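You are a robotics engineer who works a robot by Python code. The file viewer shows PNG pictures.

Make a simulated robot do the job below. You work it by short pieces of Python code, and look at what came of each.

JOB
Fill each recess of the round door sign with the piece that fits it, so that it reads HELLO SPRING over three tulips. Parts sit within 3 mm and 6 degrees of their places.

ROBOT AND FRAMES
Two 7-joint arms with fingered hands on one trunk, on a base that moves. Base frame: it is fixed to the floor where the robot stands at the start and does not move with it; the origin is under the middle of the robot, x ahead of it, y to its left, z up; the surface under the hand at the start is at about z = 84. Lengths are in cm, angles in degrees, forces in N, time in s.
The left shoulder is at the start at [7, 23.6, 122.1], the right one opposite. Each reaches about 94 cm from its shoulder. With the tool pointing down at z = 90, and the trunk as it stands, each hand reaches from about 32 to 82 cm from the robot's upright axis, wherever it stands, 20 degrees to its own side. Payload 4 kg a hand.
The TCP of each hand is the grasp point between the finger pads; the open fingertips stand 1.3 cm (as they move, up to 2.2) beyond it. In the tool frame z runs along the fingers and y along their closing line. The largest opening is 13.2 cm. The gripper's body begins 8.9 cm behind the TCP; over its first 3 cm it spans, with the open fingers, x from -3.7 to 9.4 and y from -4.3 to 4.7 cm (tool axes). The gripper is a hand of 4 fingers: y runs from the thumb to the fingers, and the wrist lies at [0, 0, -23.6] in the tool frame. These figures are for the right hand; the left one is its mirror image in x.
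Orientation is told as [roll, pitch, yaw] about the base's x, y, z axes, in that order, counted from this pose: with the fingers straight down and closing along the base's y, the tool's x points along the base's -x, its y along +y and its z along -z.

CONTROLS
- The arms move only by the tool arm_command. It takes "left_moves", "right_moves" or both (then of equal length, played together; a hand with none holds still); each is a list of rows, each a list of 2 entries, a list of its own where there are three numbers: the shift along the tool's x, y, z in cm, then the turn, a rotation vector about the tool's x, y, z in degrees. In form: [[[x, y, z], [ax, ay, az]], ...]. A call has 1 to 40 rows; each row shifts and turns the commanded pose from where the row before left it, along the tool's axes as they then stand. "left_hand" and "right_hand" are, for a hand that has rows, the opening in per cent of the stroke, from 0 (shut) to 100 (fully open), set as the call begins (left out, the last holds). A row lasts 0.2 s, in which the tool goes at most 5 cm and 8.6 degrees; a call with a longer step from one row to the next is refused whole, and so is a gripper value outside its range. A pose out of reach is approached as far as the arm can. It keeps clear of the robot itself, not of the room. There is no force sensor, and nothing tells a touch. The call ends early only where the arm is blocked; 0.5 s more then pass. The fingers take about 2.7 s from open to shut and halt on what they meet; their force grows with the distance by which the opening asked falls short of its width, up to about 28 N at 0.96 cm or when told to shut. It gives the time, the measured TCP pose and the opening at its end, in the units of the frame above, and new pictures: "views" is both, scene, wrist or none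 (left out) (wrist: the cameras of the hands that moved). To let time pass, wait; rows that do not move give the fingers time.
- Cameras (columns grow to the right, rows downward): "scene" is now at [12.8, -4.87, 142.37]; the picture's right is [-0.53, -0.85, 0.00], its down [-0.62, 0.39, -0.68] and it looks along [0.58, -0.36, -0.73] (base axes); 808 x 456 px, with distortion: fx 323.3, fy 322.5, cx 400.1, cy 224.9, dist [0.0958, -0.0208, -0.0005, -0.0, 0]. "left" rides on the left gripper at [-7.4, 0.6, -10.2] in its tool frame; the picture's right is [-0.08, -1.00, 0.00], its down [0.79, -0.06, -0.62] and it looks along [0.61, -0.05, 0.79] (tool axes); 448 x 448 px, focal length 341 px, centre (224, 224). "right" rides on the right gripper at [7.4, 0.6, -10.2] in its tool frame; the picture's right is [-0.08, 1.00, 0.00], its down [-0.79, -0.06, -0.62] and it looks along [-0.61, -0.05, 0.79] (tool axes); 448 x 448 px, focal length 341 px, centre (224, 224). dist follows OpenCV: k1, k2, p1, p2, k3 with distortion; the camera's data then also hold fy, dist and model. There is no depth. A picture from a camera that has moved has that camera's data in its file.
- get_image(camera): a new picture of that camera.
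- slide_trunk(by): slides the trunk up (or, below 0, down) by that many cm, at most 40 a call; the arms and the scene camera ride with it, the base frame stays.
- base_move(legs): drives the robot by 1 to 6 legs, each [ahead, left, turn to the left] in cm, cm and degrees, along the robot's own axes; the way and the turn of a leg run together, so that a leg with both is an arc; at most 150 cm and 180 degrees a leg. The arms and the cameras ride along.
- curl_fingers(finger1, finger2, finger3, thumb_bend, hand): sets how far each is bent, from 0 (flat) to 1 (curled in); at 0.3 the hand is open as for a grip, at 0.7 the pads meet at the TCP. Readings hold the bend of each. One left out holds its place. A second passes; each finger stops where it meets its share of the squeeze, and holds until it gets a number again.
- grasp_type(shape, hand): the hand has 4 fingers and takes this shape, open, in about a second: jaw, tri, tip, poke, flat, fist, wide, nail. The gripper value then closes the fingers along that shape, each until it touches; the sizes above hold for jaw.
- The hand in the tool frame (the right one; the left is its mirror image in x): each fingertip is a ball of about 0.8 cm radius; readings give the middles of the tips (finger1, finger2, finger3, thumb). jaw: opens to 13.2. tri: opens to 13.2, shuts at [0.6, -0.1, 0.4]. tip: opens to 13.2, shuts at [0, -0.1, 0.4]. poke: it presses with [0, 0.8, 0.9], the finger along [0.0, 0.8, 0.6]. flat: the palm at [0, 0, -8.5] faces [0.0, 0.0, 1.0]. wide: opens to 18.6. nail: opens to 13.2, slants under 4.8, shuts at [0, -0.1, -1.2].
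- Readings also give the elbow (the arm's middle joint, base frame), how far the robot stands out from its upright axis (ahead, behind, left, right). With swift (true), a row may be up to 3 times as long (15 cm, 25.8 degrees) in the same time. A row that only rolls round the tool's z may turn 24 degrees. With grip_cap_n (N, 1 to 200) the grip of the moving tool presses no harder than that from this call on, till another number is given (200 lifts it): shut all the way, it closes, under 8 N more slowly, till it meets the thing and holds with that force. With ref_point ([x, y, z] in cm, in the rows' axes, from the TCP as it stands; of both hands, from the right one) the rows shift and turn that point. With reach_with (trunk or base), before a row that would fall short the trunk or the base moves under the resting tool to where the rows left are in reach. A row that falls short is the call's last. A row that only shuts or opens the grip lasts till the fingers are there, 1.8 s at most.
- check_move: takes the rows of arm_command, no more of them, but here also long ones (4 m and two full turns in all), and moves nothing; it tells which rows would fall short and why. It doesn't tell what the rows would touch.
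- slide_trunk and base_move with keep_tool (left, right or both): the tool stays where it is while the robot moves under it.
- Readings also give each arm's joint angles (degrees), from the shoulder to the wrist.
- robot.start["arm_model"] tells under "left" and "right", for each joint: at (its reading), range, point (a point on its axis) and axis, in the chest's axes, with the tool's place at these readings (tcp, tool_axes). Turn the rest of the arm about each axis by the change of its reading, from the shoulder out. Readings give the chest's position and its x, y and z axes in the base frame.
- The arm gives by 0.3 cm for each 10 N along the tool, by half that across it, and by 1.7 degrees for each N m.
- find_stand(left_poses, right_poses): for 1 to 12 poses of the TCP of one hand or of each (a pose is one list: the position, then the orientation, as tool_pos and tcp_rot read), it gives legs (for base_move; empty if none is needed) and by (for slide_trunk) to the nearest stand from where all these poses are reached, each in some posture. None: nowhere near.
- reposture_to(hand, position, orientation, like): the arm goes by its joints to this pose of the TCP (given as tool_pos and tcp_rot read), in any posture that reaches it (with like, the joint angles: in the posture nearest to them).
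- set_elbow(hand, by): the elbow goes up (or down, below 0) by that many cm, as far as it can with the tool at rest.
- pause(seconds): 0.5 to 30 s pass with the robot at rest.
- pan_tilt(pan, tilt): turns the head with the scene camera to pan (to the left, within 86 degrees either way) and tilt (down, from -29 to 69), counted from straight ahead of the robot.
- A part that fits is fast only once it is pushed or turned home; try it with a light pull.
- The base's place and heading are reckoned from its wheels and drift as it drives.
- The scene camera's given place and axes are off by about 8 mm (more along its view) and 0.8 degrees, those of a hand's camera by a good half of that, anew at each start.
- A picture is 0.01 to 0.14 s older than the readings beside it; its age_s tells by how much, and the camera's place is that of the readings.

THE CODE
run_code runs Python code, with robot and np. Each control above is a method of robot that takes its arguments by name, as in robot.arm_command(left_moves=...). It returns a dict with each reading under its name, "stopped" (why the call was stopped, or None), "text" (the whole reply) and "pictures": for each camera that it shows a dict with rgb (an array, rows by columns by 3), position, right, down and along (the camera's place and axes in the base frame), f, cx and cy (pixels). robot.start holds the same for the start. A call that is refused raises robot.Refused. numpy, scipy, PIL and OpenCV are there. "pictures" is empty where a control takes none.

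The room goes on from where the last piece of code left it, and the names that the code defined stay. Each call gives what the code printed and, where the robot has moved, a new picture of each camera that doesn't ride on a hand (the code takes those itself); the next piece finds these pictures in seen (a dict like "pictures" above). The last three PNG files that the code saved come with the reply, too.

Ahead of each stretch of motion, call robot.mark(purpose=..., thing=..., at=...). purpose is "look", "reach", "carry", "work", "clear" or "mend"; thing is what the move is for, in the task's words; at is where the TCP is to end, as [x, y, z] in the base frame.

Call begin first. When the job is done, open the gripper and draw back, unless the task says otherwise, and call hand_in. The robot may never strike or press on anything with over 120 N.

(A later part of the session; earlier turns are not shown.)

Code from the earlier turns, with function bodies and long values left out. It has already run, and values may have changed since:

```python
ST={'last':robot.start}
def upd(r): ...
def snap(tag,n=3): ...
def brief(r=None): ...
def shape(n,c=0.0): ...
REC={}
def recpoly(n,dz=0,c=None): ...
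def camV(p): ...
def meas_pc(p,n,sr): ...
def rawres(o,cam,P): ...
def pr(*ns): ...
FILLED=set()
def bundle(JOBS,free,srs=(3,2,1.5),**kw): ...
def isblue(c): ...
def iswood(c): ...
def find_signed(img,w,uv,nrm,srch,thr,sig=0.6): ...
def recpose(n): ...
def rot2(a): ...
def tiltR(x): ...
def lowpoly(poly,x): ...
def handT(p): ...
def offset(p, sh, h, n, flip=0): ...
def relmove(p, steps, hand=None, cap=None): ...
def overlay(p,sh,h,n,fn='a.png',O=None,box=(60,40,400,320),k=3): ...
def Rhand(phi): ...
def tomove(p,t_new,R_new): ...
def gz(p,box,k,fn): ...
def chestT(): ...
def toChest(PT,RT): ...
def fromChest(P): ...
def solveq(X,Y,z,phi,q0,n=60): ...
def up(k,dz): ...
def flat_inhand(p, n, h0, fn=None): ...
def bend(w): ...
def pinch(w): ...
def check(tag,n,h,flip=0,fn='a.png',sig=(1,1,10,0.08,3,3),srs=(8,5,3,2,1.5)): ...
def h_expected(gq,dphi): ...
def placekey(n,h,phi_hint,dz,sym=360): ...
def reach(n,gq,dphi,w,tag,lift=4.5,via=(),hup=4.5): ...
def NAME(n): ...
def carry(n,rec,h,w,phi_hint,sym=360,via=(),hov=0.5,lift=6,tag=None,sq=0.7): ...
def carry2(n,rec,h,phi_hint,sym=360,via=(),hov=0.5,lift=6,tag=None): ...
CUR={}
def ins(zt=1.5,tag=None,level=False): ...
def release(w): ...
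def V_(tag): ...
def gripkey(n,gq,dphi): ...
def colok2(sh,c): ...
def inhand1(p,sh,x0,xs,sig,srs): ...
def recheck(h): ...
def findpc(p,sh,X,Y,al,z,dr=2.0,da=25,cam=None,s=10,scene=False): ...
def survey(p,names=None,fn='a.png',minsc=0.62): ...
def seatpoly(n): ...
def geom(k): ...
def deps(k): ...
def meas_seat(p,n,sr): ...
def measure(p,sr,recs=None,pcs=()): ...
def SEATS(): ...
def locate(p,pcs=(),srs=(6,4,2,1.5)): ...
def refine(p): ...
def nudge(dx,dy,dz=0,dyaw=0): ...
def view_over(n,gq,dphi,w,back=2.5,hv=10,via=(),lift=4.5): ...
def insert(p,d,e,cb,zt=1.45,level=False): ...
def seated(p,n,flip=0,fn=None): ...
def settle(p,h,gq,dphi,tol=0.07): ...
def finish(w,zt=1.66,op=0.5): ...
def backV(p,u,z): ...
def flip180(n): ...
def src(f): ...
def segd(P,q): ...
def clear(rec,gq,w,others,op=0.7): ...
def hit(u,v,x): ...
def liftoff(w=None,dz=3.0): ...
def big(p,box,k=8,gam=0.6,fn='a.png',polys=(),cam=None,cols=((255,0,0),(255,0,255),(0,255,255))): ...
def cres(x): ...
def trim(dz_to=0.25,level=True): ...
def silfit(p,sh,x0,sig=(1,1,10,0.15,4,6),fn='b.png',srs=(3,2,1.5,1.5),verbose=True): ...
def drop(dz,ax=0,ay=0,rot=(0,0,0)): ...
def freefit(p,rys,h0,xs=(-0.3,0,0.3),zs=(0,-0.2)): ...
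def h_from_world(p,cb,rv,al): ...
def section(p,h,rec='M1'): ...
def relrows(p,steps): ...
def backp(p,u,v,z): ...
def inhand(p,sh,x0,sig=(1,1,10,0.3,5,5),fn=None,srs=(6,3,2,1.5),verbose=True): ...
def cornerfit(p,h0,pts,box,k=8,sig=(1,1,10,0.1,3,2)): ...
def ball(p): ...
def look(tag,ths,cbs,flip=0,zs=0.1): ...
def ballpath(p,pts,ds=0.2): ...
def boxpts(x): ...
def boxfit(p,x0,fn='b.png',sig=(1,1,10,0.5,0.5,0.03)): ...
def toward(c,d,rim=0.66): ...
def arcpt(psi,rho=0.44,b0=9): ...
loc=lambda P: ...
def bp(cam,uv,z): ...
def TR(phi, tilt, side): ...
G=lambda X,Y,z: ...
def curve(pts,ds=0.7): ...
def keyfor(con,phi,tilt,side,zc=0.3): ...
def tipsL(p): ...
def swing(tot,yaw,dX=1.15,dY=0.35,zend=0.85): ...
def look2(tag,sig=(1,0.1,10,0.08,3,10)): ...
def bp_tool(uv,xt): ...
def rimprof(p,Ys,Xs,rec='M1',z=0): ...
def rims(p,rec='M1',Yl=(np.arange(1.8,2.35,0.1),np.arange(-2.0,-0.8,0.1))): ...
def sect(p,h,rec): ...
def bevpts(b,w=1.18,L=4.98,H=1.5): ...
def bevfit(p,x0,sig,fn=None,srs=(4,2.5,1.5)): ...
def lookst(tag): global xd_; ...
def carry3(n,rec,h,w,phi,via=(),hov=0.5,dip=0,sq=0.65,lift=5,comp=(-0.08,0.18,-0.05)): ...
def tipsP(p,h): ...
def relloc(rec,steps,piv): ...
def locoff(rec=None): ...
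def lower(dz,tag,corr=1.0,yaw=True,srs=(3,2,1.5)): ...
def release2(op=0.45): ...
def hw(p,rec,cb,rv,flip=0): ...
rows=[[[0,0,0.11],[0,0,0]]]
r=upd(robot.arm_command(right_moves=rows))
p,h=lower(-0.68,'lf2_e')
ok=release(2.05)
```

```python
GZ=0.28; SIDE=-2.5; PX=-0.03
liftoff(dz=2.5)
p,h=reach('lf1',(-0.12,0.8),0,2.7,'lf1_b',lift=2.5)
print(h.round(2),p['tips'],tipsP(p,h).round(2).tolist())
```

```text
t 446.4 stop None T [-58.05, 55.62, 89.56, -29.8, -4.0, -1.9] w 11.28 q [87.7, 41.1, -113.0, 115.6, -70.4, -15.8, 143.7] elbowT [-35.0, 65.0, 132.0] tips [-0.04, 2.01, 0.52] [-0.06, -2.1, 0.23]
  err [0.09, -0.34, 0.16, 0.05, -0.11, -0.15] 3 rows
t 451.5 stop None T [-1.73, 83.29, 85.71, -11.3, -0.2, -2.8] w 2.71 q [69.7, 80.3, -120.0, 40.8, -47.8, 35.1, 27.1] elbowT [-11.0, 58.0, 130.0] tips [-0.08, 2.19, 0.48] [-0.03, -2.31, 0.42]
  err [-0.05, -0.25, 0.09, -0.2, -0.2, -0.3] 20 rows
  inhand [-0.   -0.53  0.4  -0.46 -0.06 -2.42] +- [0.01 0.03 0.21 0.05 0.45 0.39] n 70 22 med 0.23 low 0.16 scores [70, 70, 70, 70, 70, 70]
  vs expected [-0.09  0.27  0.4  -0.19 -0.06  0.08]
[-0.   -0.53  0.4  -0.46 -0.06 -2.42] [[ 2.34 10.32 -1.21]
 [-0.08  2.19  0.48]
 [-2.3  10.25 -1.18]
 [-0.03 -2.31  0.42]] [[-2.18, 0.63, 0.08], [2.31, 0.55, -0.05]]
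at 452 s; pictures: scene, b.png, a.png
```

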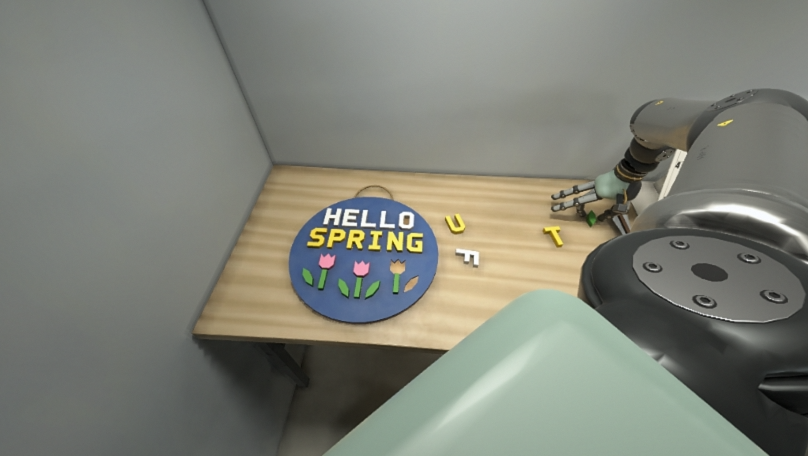

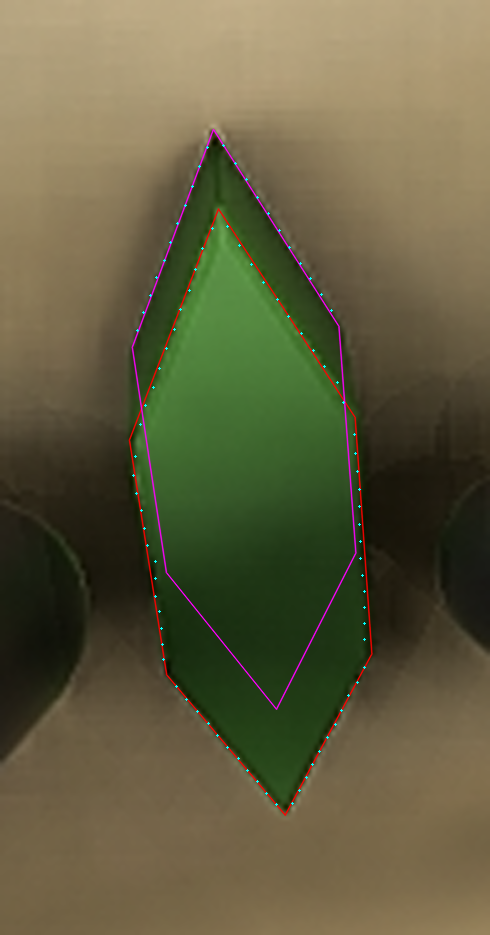

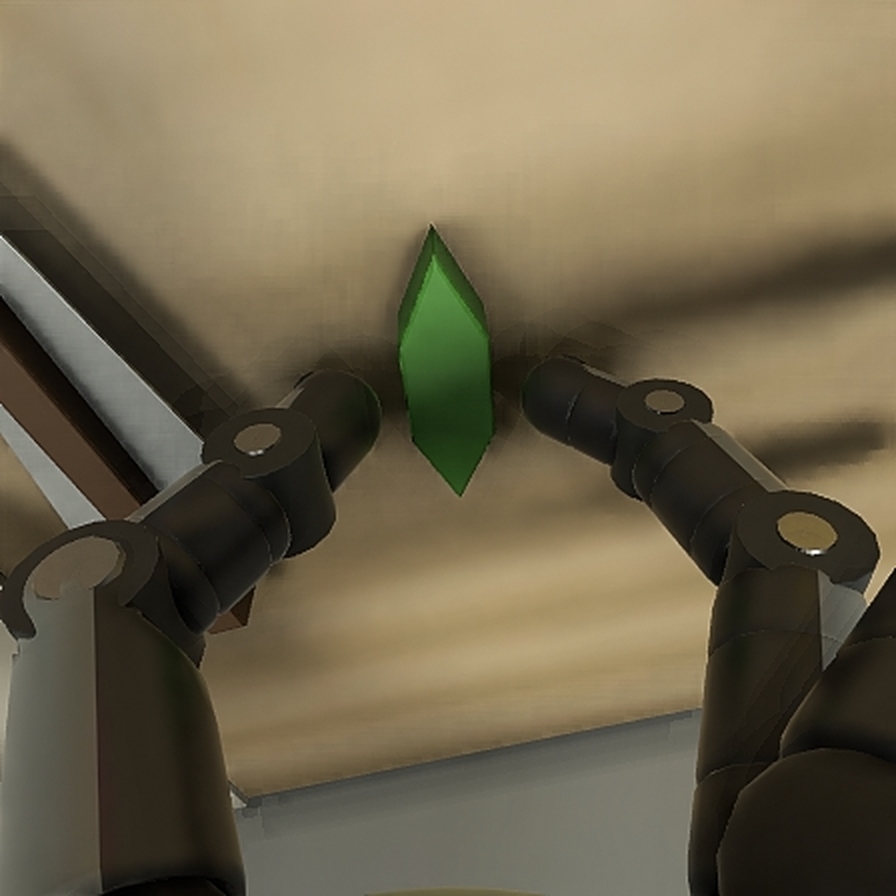

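```python
rows=[[[0,0,0.13],[0,0,0]]]; r=upd(robot.arm_command(right_moves=rows)); ST['cmd'][2]-=0.13; brief(r)
p=snap('lf1_b2'); h=flat_inhand(p,'lf1',h+[0,0,0,0.12,0,0]); print(tipsP(p,h).round(2).tolist())
if -0.42<h[3]<-0.22:
    carry3('lf1','F4',h,1.67,-34,hov=0.45,dip=3,lift=6,comp=(-0.12,0.24,-0.1)); print(*[v.round(2) for v in locoff()],tipsP(CUR['p'],CUR['h']).round(2).tolist())
```

```text
t 452.0 stop None T [-1.57, 83.43, 85.69, -11.3, -0.2, -2.7] w 2.71 q [69.2, 80.1, -120.1, 40.5, -47.4, 35.4, 27.4] elbowT [-11.0, 58.0, 130.0] tips [-0.08, 2.19, 0.48] [-0.03, -2.31, 0.42]
  inhand [-0.04 -0.58  0.4  -0.32 -0.17 -2.32] +- [0.01 0.03 0.2  0.05 0.45 0.38] n 70 22 med 0.24 low 0.12 scores [73, 73, 34, 73, 73, 73]
[[-2.15, 0.68, -0.07], [2.35, 0.6, -0.19]]
pinch t 453.3 [0.0, 0.66, 0.0, 0.67] gap 1.3 [-0.05  1.45  0.49] [-0.07 -1.61  0.43]
  inhand [-0.08 -0.58 -0.07 -0.31 -0.6  -1.85] +- [0.01 0.03 0.22 0.05 0.84 0.57] n 68 22 med 0.24 low 0.06 scores [70, 70, 35, 70, 70, 70]
place [-49.18  58.46  87.5  -33.54  -3.6   -1.85] 0.0
t 458.2 stop None T [-49.08, 58.21, 87.72, -33.2, -3.4, -2.2] w 10.77 q [84.7, 57.3, -114.9, 120.5, -66.4, -21.0, 134.6] elbowT [-25.0, 64.0, 131.0] tips [-0.05, 1.45, 0.49] [0.05, -1.65, 0.33]
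  err [0.09, -0.25, 0.22, 0.34, 0.2, -0.35] 19 rows
  n 150 med 0.16 in.7 0.91
   v_lf1_d [ 0.002  0.01  -0.023 -0.036 -0.007 -0.059] +- [0.007 0.015 0.023 0.087 0.106 0.052]
  inhand [-0.02 -0.58  0.05 -0.28  0.76 -0.74] +- [0.01 0.03 0.31 0.05 1.36 0.78] n 48 21 med 0.24 low 0.06 scores [60, 60, 60, 60, 60, 60]
  OFFSET [-0.052  0.063  0.476] rot [ 4.24 -1.09  0.37] tcp over sign 2.25 idle [0.0, 0.0]
[[-0.03 -2.73  1.75 -0.07 -2.63  0.28]
 [ 0.79 -1.04  1.85  0.76 -0.94  0.39]
 [ 0.78  1.15  2.01  0.74  1.25  0.54]
 [-0.06  2.81  2.15 -0.1   2.91  0.69]
 [-0.9   1.13  2.05 -0.93  1.24  0.59]
 [-0.87 -1.05  1.89 -0.91 -0.95  0.43]]
tips [[-1.48, 0.55, 1.82], [1.62, 0.46, 1.86]]
[-0.08  0.02  0.48] [4.14 1.43 0.37] [[-1.43, 0.63, -0.2], [1.67, 0.53, -0.08]]
at 458 s; pictures: scene, b.png, a.png
```

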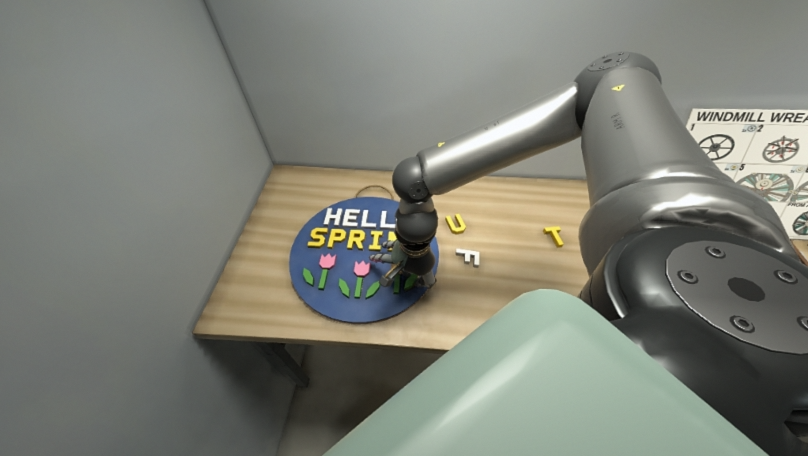

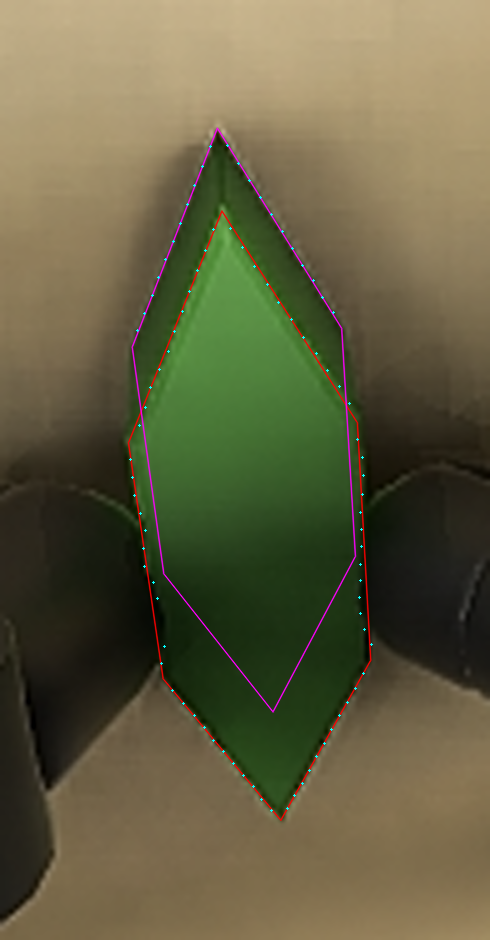

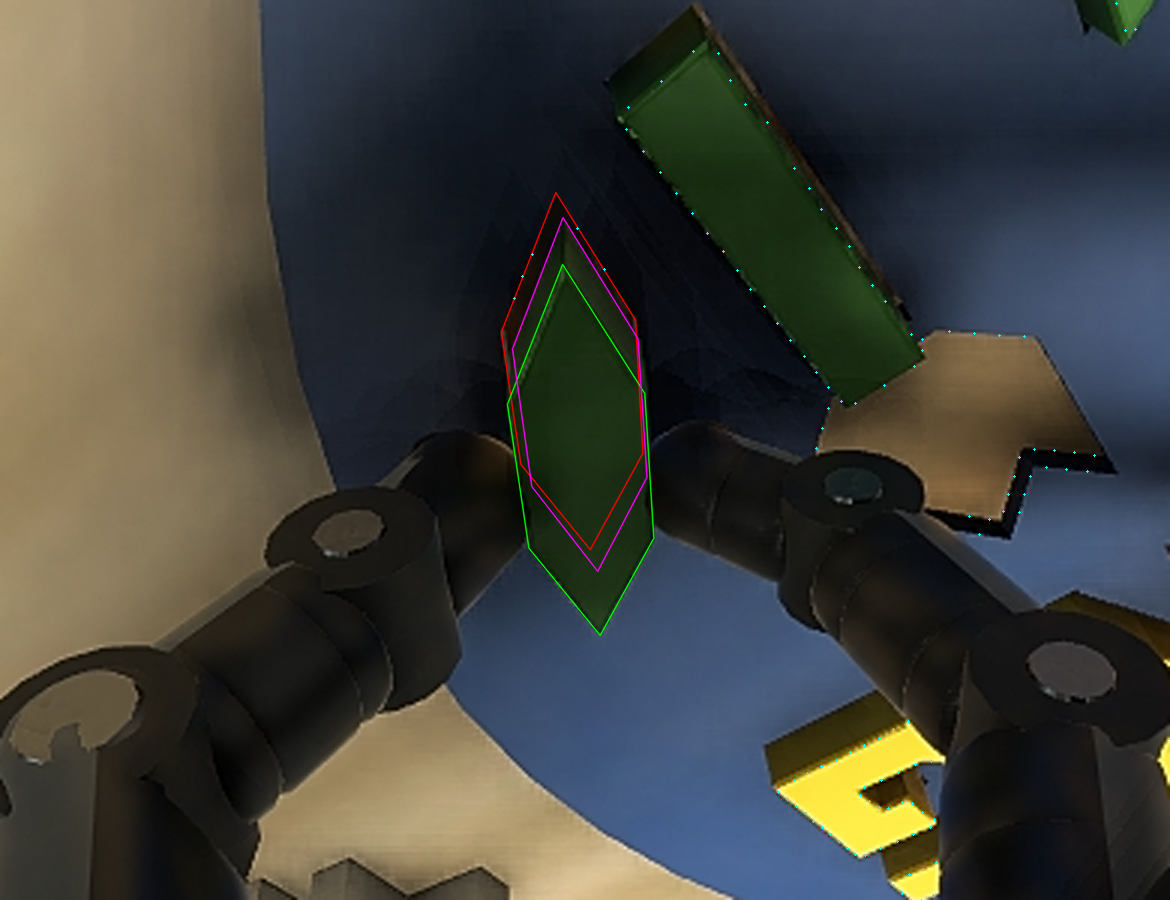

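```python
p,h=lower(-0.63,'lf1_e',corr=0.9); sect(p,h,'F4'); big(p,(180,90,260,270),k=6,gam=0.45,fn='b.png',polys=[recpoly('F4')],cam=camV(p))
```

```text
t 459.1 stop None T [-49.03, 58.25, 87.03, -33.2, -3.4, -2.2] w 10.76 q [83.8, 57.2, -115.1, 120.0, -65.6, -21.6, 134.0] elbowT [-25.0, 64.0, 130.0] tips [-0.05, 1.45, 0.49] [0.05, -1.65, 0.33]
  err [0.09, -0.16, 0.15, 0.34, 0.2, -0.35]
  n 124 med 0.21 in.7 0.85
   v_lf1_e [ 0.001 -0.047 -0.047 -0.001 -0.019 -0.039] +- [0.006 0.021 0.026 0.094 0.11  0.057]
  inhand [-0.03 -0.53 -0.09 -0.28 -0.15  0.06] +- [0.01 0.03 0.26 0.04 0.91 0.67] n 59 19 med 0.22 low 0.02 scores [57, 57, 44, 57, 58, 57]
  OFFSET [ 0.061  0.044 -0.17 ] rot [3.97 0.02 0.29] tcp over sign 1.6 idle [0.0, 0.0]
  hand moved [ 0.125 -0.055 -0.65 ] in-hand change [-0.01  0.05 -0.13  0.   -0.91  0.8 ]
  offset with the old in-hand pose [ 0.075  0.009 -0.174]
  local [ 0.03  0.07 -0.17] [3.29 2.22 0.29]
[[ 0.09 -2.67  1.14  0.03 -2.58 -0.32]
 [ 0.91 -0.98  1.21  0.86 -0.89 -0.26]
 [ 0.9   1.22  1.34  0.85  1.3  -0.13]
 [ 0.06  2.88  1.46  0.01  2.96 -0.  ]
 [-0.77  1.2   1.4  -0.83  1.28 -0.07]
 [-0.75 -0.98  1.27 -0.8  -0.9  -0.19]]
tips [[-1.35, 0.57, 1.17], [1.76, 0.48, 1.21]]
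at 459 s; pictures: scene, a.png, b.png
```

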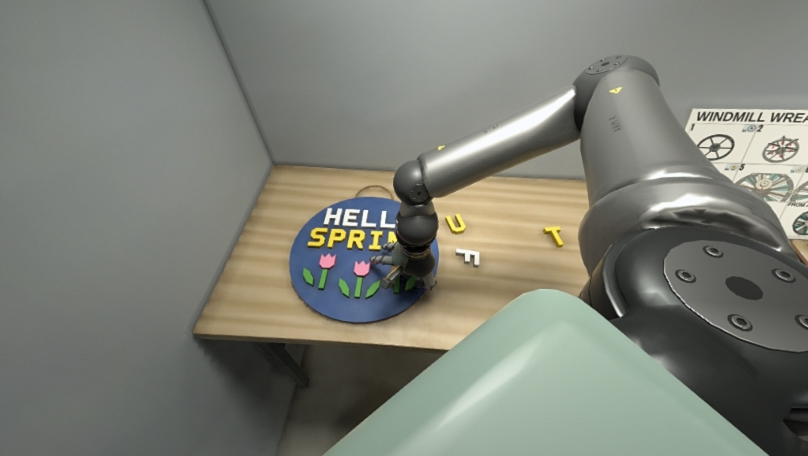

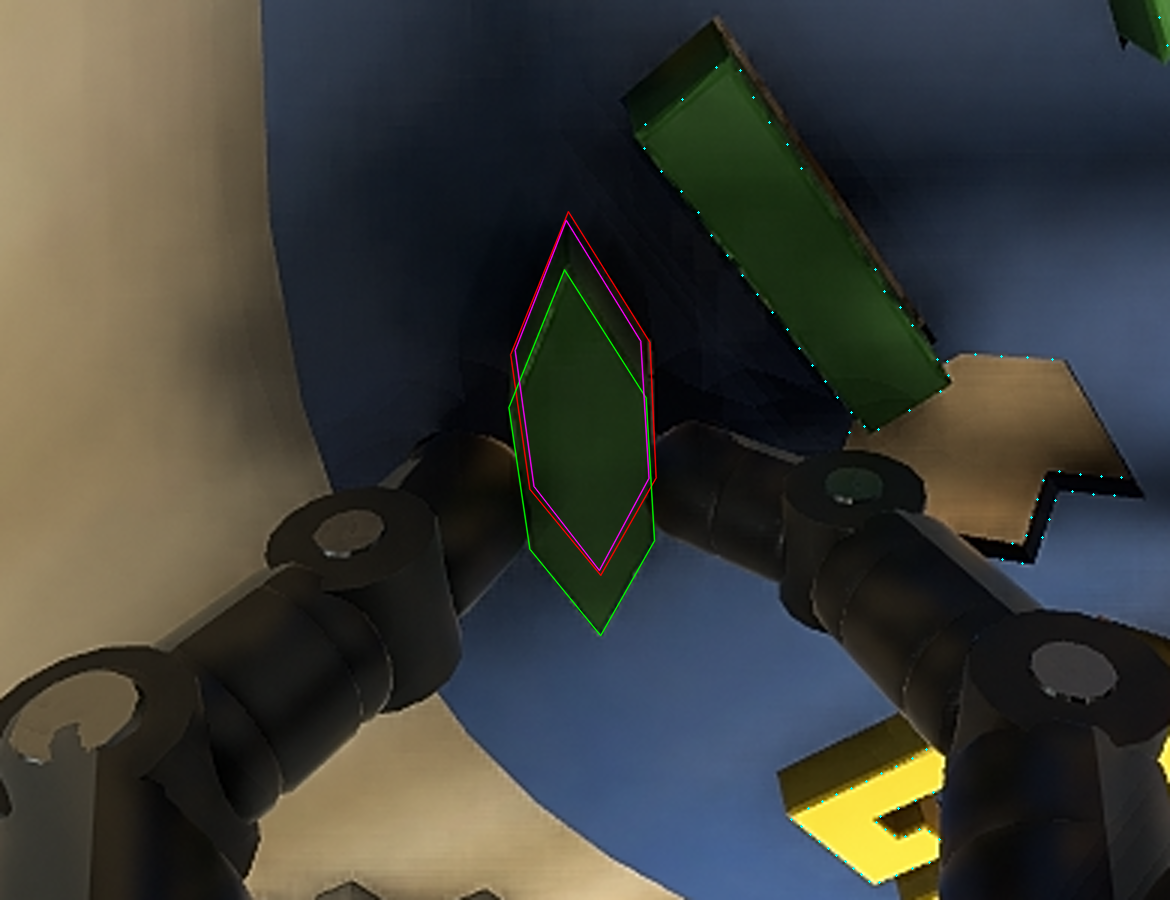

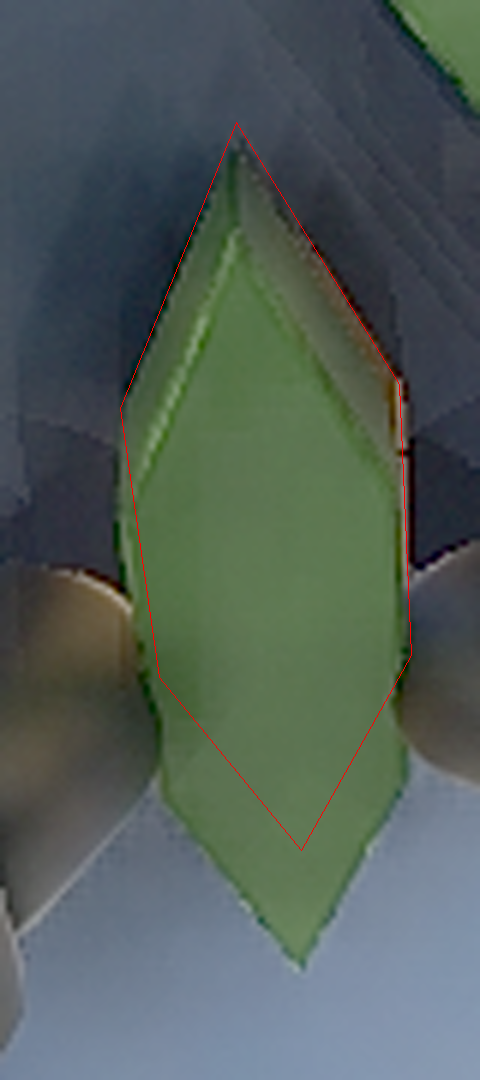

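```python
ok=release(2.05)
if ok: refine(CUR['pf'])
seated(CUR['pf'],'M3')
```

```text
pinch t 460.4 [0.0, 0.63, 0.0, 0.64] gap 2.19 [-0.04  2.01  0.43] [ 0.   -1.94  0.36]
  n 120 med 0.22 in.7 0.86
   v_lf1_f213 [-0.014  0.038 -0.037  0.01  -0.013 -0.01 ] +- [0.007 0.021 0.027 0.095 0.111 0.059]
  hand moved [0.015 0.003 0.066]
  seated F4 dX,dY,dal,dz,rx,ry [ 0.03 -0.04  0.63  0.05 -0.68  1.08] +- [0.03 0.04 0.31 0.07 1.51 2.22] n 68 of 70 med 0.21
  SEATED
  n 10974 med 0.12 in.7 0.93
  seated M3 dX,dY,dal,dz,rx,ry [ 0.02 -0.01  0.04  0.09 -0.73 -0.3 ] +- [0.01 0.04 0.27 0.08 0.9  2.58] n 72 of 76 med 0.28
at 460 s; pictures: scene, b.png, a.png
```

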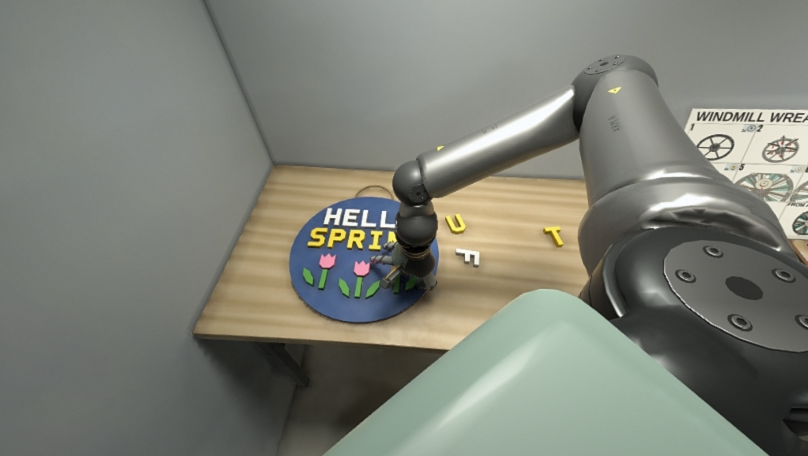

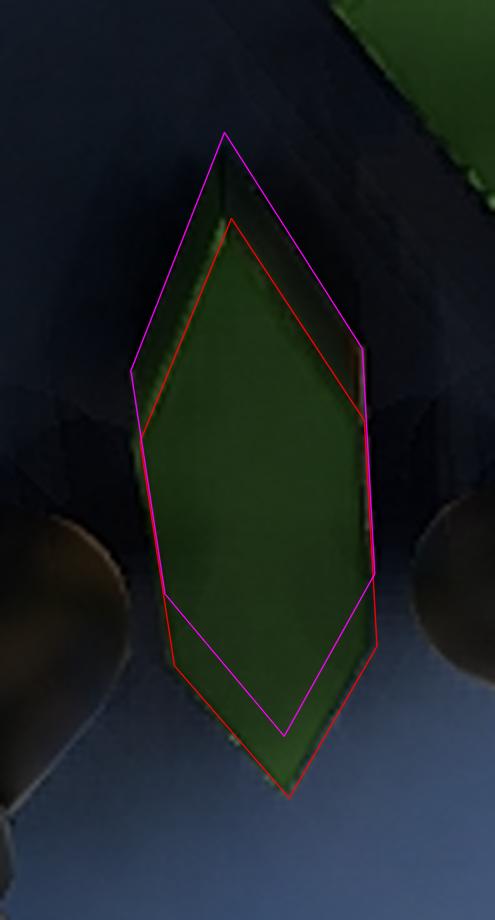

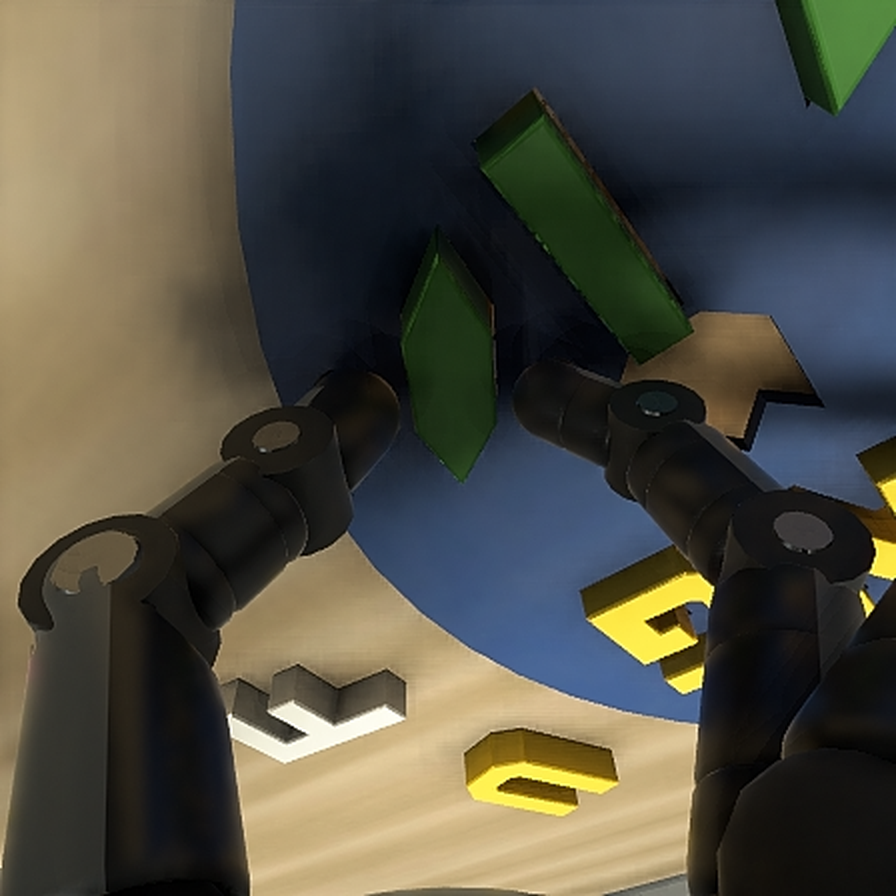

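```python
GZ=0.35; SIDE=-2.0; PX=0.0
liftoff(dz=2.5)
p,h=reach('tu2',(0.0,0.08),-180,4.6,'tu2_b',lift=2.5)
print(h.round(2),p['tips'],tipsP(p,h).round(2).tolist())
```

```text
t 461.5 stop None T [-49.2, 58.18, 89.61, -33.8, -3.7, -2.3] w 11.33 q [86.4, 58.2, -113.5, 122.6, -69.4, -19.7, 136.7] elbowT [-24.0, 64.0, 132.0] tips [-0.04, 2.01, 0.43] [0.0, -2.17, 0.41]
  err [-0.08, -0.22, 0.23, -0.26, -0.1, -0.45] 3 rows
t 466.0 stop None T [2.48, 66.98, 85.8, 11.6, -0.2, -2.1] w 4.61 q [85.8, 111.8, -123.6, 77.8, -53.3, 11.0, -2.1] elbowT [0.0, 44.0, 133.0] tips [-0.01, 3.11, 0.55] [0.0, -3.29, 0.42]
  err [0.06, -0.33, 0.11, 0.18, -0.2, -0.1] 17 rows
  inhand [ -0.01   0.35 180.03  -0.41  -0.03  -1.84] +- [0.01 0.02 0.3  0.03 0.36 0.36] n 91 26 med 0.21 low -0.03 scores [89, 89, 89, 89, 89, 89]
  vs expected [-0.01  0.27  0.03 -0.06 -0.03  0.16]
[ -0.01   0.35 180.03  -0.41  -0.03  -1.84] [[ 2.28 10.35 -1.23]
 [-0.01  3.11  0.55]
 [-2.34 10.22 -1.23]
 [ 0.   -3.29  0.42]] [[3.11, 0.34, -0.04], [-3.3, 0.35, -0.11]]
at 466 s; pictures: scene, b.png, a.png
```

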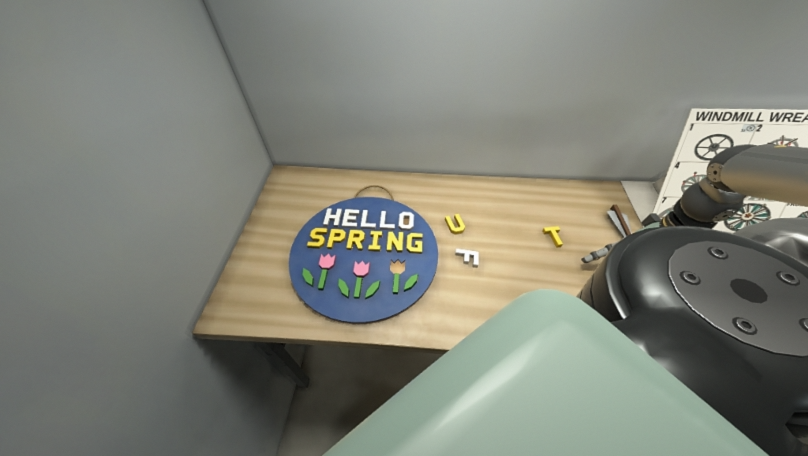

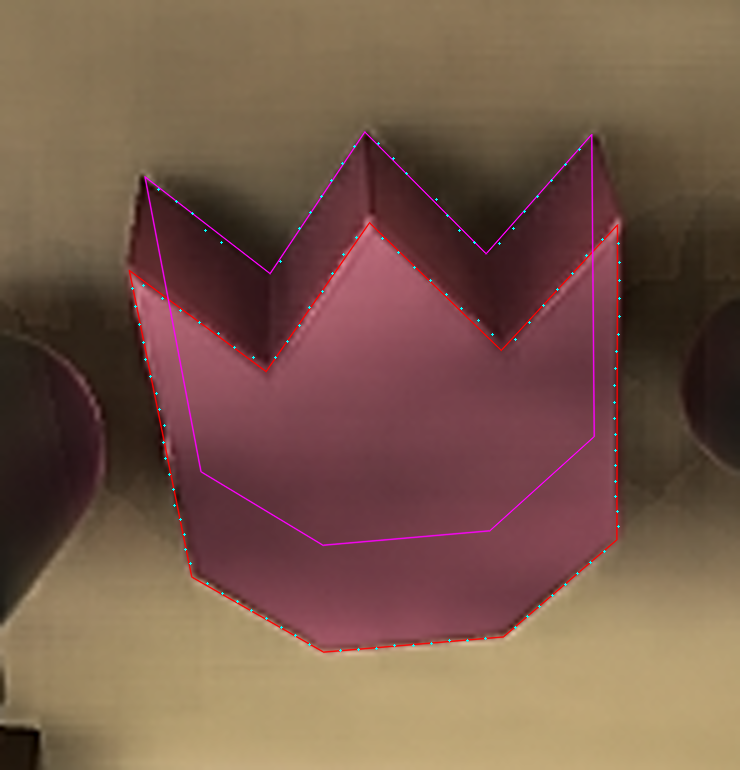

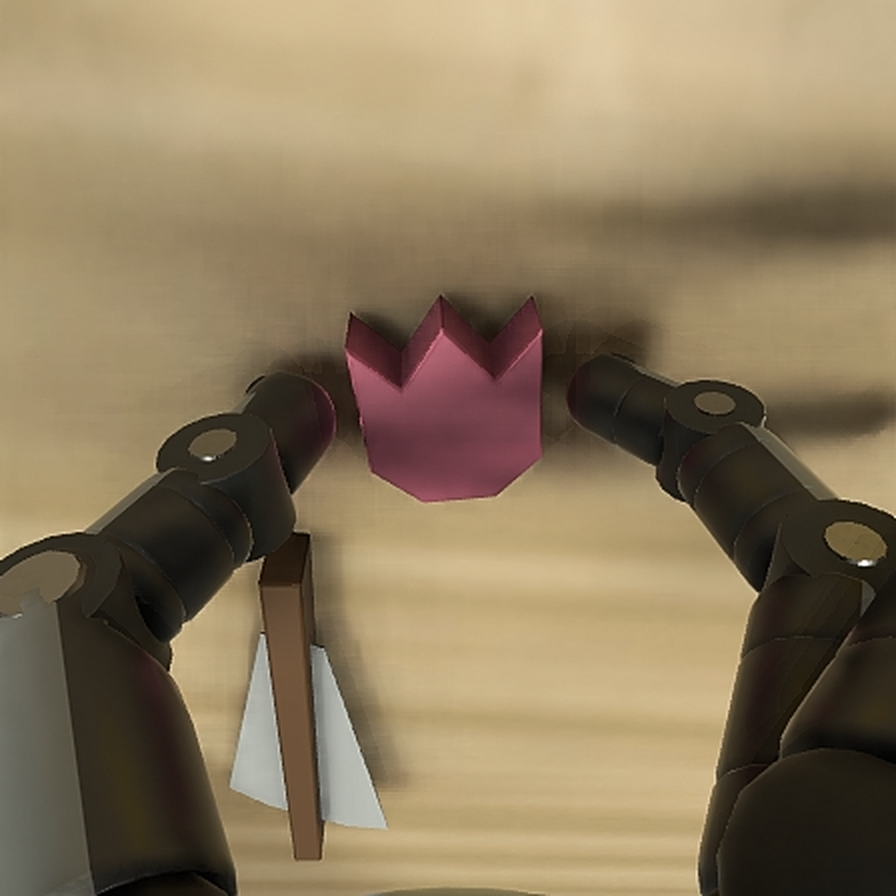

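```python
carry3('tu2','T3',h,3.57,181,hov=0.45,dip=0,sq=0.7,lift=6,comp=(-0.08,0.24,-0.08)); print(*[v.round(2) for v in locoff()],tipsP(CUR['p'],CUR['h']).round(2).tolist())
```

```text
pinch t 467.3 [0.0, 0.61, 0.0, 0.62] gap 2.86 [-0.06  2.35  0.59] [ 0.02 -2.27  0.42]
  inhand [ -0.22   0.32 180.58  -0.37  -0.21  -2.13] +- [0.01 0.03 0.33 0.03 0.51 0.54] n 79 24 med 0.2 low -0.16 scores [72, 66, 60, 72, 71, 72]
place [-53.36  62.97  87.58 180.82  -0.21  -2.13] 0.0
t 473.8 stop None T [-53.31, 62.65, 87.67, 181.0, -0.1, -2.0] w 11.51 q [82.2, 51.4, -108.0, 105.0, -69.7, -10.6, -87.5] elbowT [-28.0, 64.0, 130.0] tips [-0.02, 2.19, 0.54] [0.02, -2.27, 0.42]
  err [0.06, -0.32, 0.09, 0.18, 0.11, 0.13] 27 rows
  n 234 med 0.28 in.7 0.87
   v_tu2_d [ 0.03   0.002  0.032 -0.1   -0.108  0.035] +- [0.005 0.006 0.01  0.072 0.076 0.034]
  inhand [ -0.24   0.25 180.3   -0.38  -0.79  -2.68] +- [0.01 0.02 0.36 0.03 0.58 0.52] n 69 28 med 0.18 low -0.08 scores [82, 82, 82, 82, 82, 82]
  OFFSET [0.027 0.087 0.492] rot [ 0.59  0.61 -0.07] tcp over sign 2.33 idle [0.0, 0.0]
[[-0.74 -1.94  1.95 -0.76 -1.92  0.48]
 [ 0.83 -1.94  1.93  0.82 -1.93  0.46]
 [ 1.82 -0.96  1.93  1.81 -0.94  0.46]
 [ 1.83  2.    1.96  1.82  2.02  0.49]
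 [ 0.94  1.02  1.96  0.93  1.03  0.49]
 [ 0.04  2.21  1.98  0.03  2.22  0.51]
 [-0.86  1.02  1.98 -0.87  1.03  0.51]
 [-1.74  2.    2.   -1.75  2.02  0.53]
 [-1.74 -0.96  1.97 -1.76 -0.94  0.5 ]]
tips [[2.0, 0.29, 1.87], [-2.46, 0.36, 1.83]]
[0.03 0.09 0.49] [ 0.6   0.6  -0.07] [[1.95, 0.22, -0.07], [-2.51, 0.28, -0.16]]
at 474 s; pictures: scene, b.png, a.png
```

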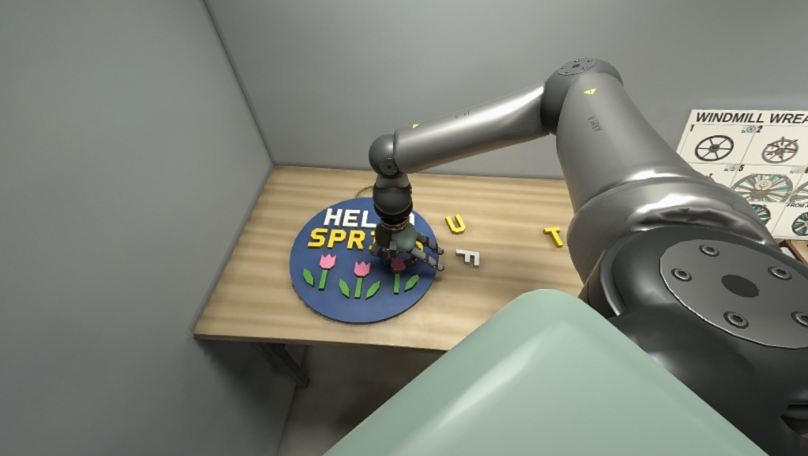

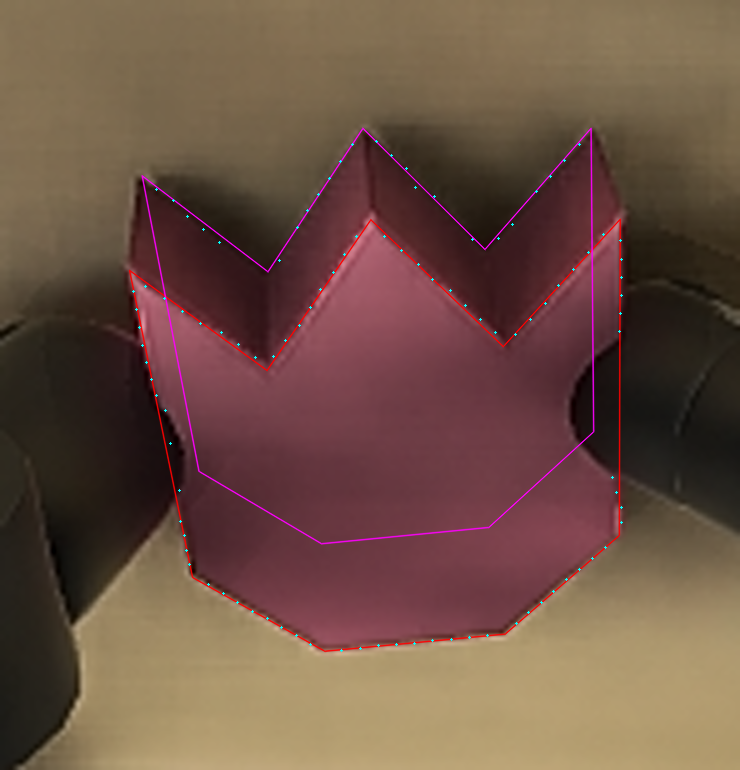

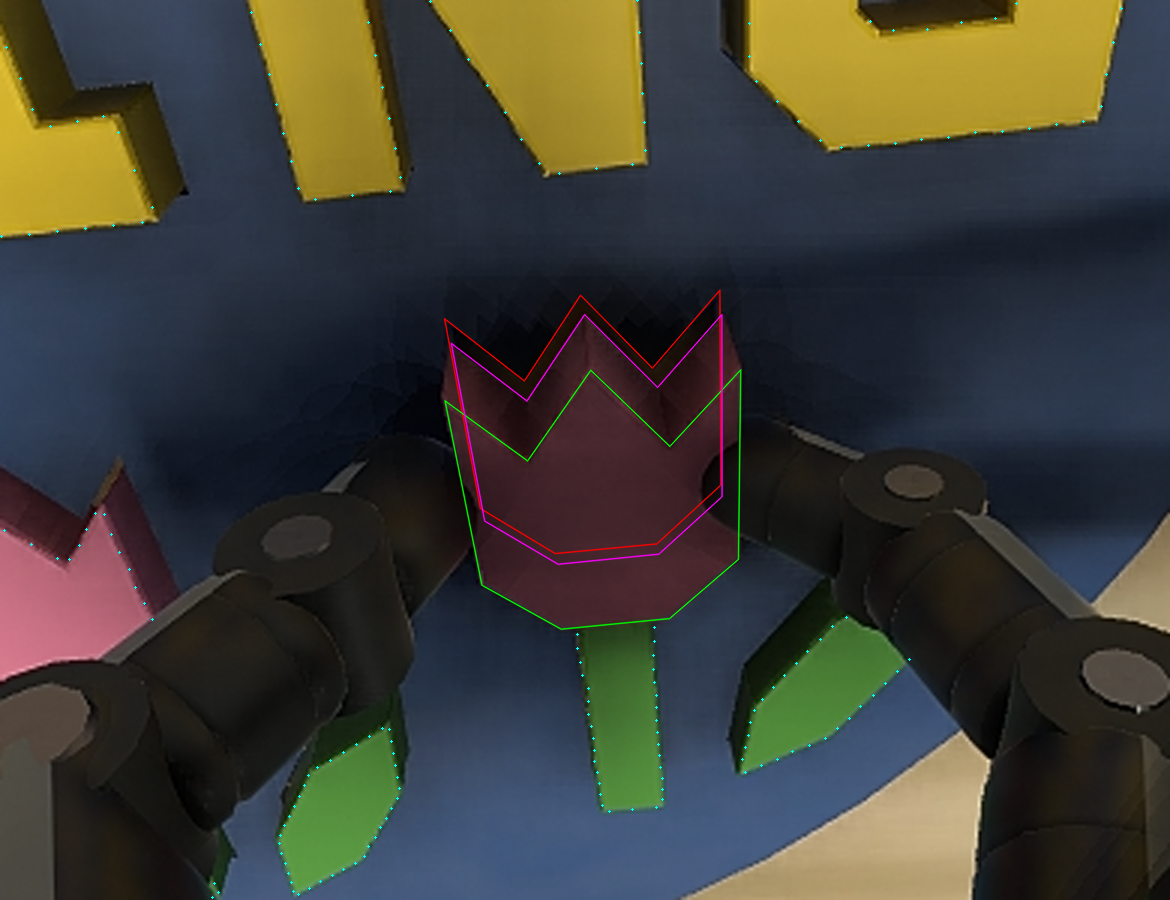

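```python
p=CUR['p']; R,t=handT(p); big(p,(165,125,290,205),k=9,gam=0.35,fn='a.png',polys=[recpoly('T3'),lowpoly(shape('tulip'),CUR['h'])@R.T+t],cam=camV(p))
```

```text
at 474 s; pictures: a.png
```

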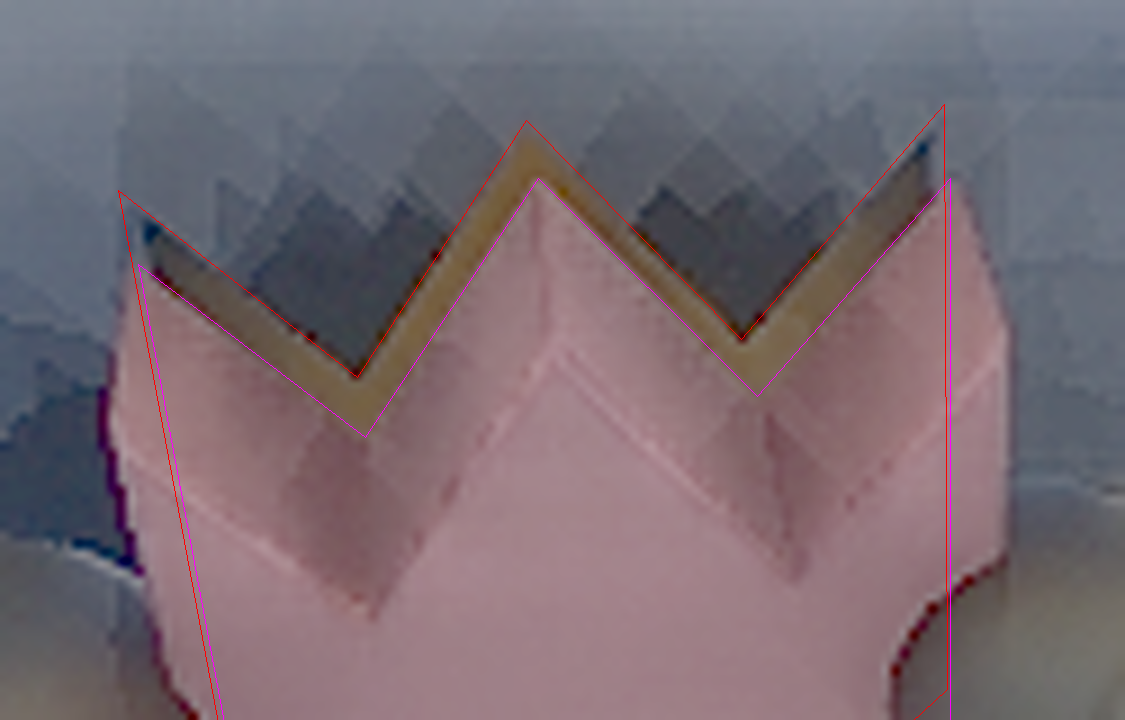

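```python
p,h=lower(-0.68,'tu2_e',corr=1.1); sect(p,h,'T3'); R,t=handT(p); big(p,(165,125,290,205),k=9,gam=0.35,fn='b.png',polys=[recpoly('T3')],cam=camV(p))
```

```text
t 474.7 stop None T [-53.3, 62.58, 87.07, 181.0, -0.1, -2.0] w 11.48 q [81.5, 51.0, -108.2, 104.3, -69.0, -11.1, -87.7] elbowT [-29.0, 64.0, 130.0] tips [-0.02, 2.19, 0.54] [0.02, -2.27, 0.42]
  err [0.09, -0.29, 0.17, 0.18, 0.11, 0.13]
  n 238 med 0.34 in.7 0.86
   v_tu2_e [-0.005  0.023  0.073 -0.09  -0.093  0.02 ] +- [0.004 0.006 0.01  0.071 0.081 0.034]
  inhand [ -0.24   0.26 180.23  -0.39  -0.96  -2.34] +- [0.01 0.02 0.37 0.03 0.54 0.56] n 75 26 med 0.22 low -0.17 scores [74, 74, 74, 74, 74, 74]
  OFFSET [-0.017  0.026 -0.175] rot [ 0.81  0.28 -0.17] tcp over sign 1.67 idle [0.0, 0.0]
  hand moved [-0.053 -0.059 -0.659] in-hand change [ 0.    0.01 -0.07 -0.01 -0.17  0.33]
  offset with the old in-hand pose [-0.026  0.03  -0.167]
  local [-0.02  0.03 -0.17] [ 0.82  0.26 -0.17]
[[-0.8  -2.    1.27 -0.8  -1.98 -0.2 ]
 [ 0.77 -2.01  1.26  0.77 -1.99 -0.21]
 [ 1.76 -1.03  1.27  1.76 -1.01 -0.2 ]
 [ 1.78  1.94  1.31  1.77  1.96 -0.16]
 [ 0.89  0.95  1.3   0.88  0.97 -0.17]
 [-0.01  2.14  1.33 -0.01  2.16 -0.14]
 [-0.91  0.95  1.31 -0.92  0.97 -0.16]
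 [-1.79  1.94  1.33 -1.8   1.96 -0.14]
 [-1.8  -1.02  1.29 -1.81 -1.   -0.18]]
tips [[1.94, 0.23, 1.21], [-2.52, 0.3, 1.17]]
at 475 s; pictures: scene, a.png, b.png
```

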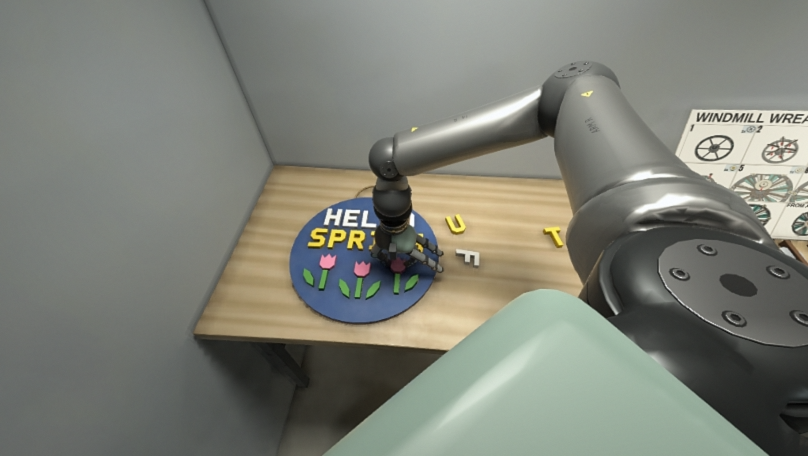

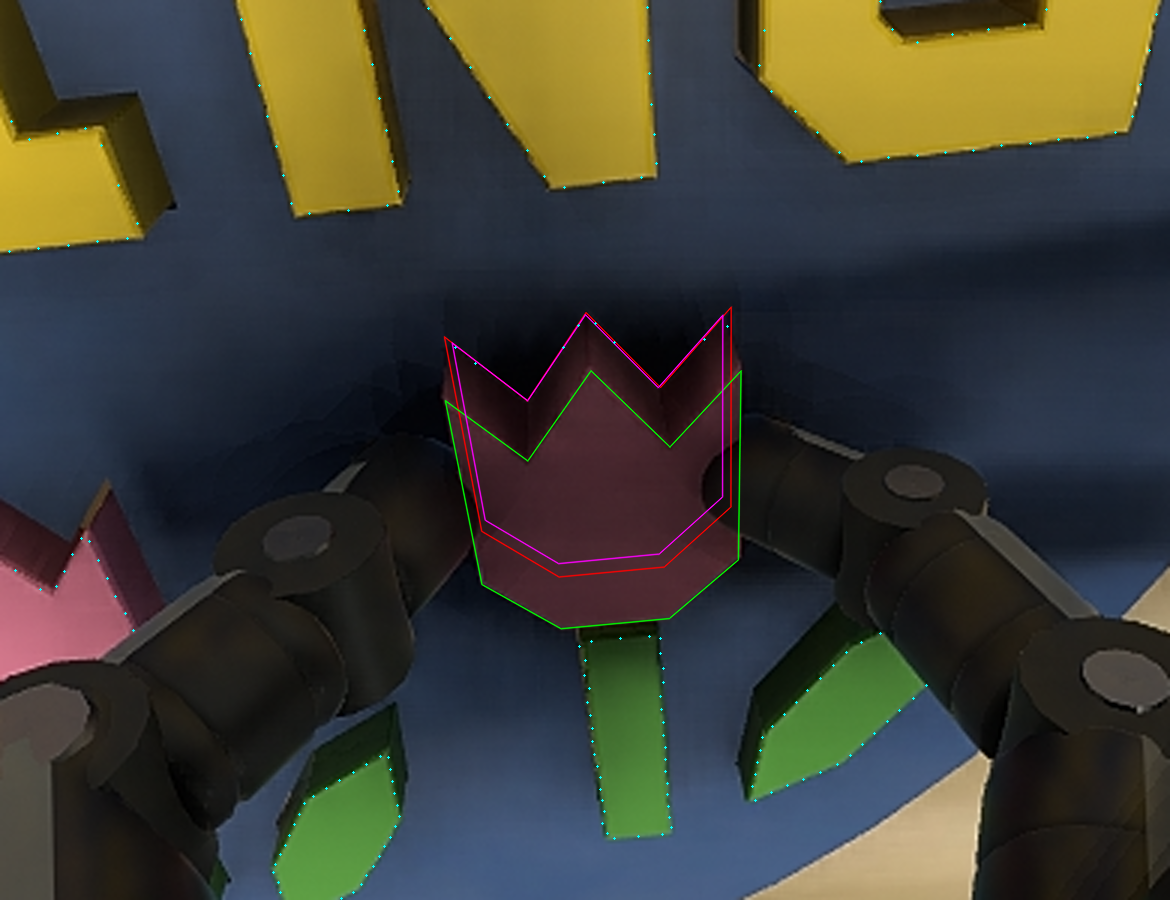

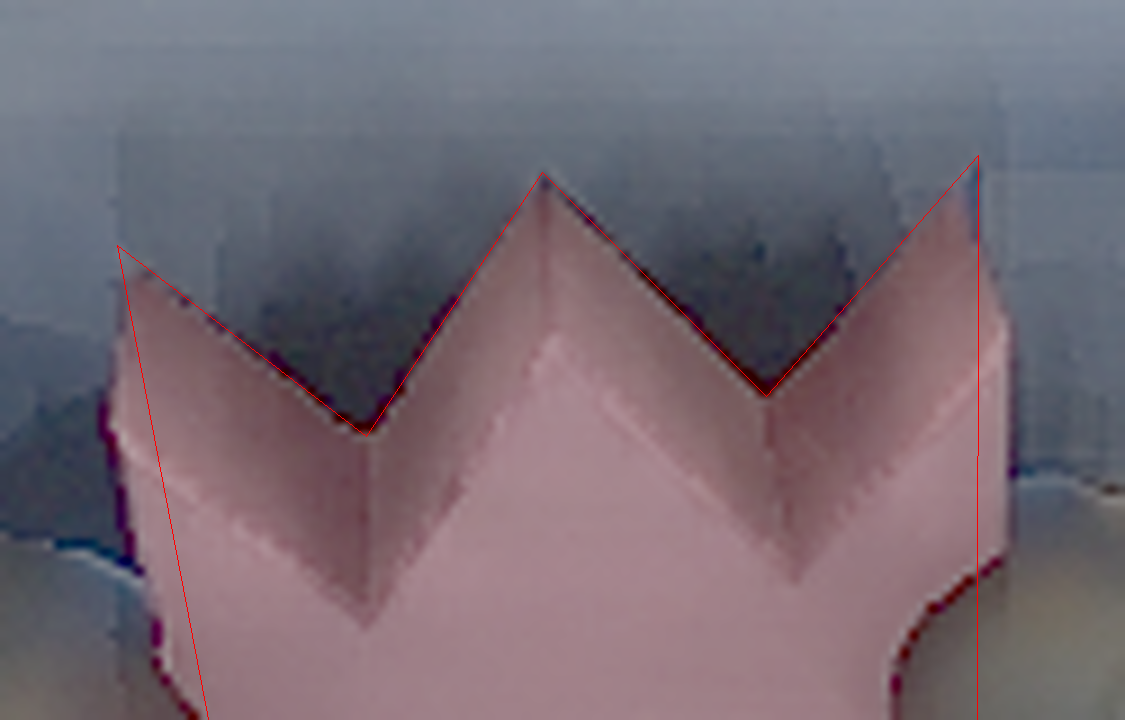

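```python
ok=release(4.5)
if ok: refine(CUR['pf'])
for n in ('M3','F3','F4'): seated(CUR['pf'],n)
print(sorted(set(REC)-FILLED))
```

```text
pinch t 475.9 [0.0, 0.56, 0.0, 0.57] gap 4.56 [-0.01  3.22  0.51] [ 0.02 -3.1   0.44]
  n 248 med 0.34 in.7 0.83
   v_tu2_f218 [-0.013  0.018  0.078 -0.091 -0.132 -0.012] +- [0.004 0.006 0.01  0.069 0.081 0.033]
  hand moved [-0.03  -0.016  0.011]
  seated T3 dX,dY,dal,dz,rx,ry [-0.03  0.04 -1.19  0.03 -0.39  0.11] +- [0.01 0.03 0.33 0.03 0.53 0.79] n 91 of 91 med 0.19
  SEATED
  n 11262 med 0.13 in.7 0.93
  seated M3 dX,dY,dal,dz,rx,ry [ 0.02  0.    0.15  0.01  0.42 -0.27] +- [0.01 0.05 0.28 0.05 0.52 2.68] n 76 of 76 med 0.17
  seated F3 dX,dY,dal,dz,rx,ry [ 0.04 -0.03  0.9   0.01  1.76  1.59] +- [0.02 0.05 0.4  0.04 0.9  1.55] n 70 of 70 med 0.12
  seated F4 dX,dY,dal,dz,rx,ry [-0.03 -0.02  0.69  0.01  1.57  1.03] +- [0.03 0.06 1.11 0.05 0.93 1.03] n 60 of 70 med 0.06
[]
at 476 s; pictures: scene, b.png, a.png
```

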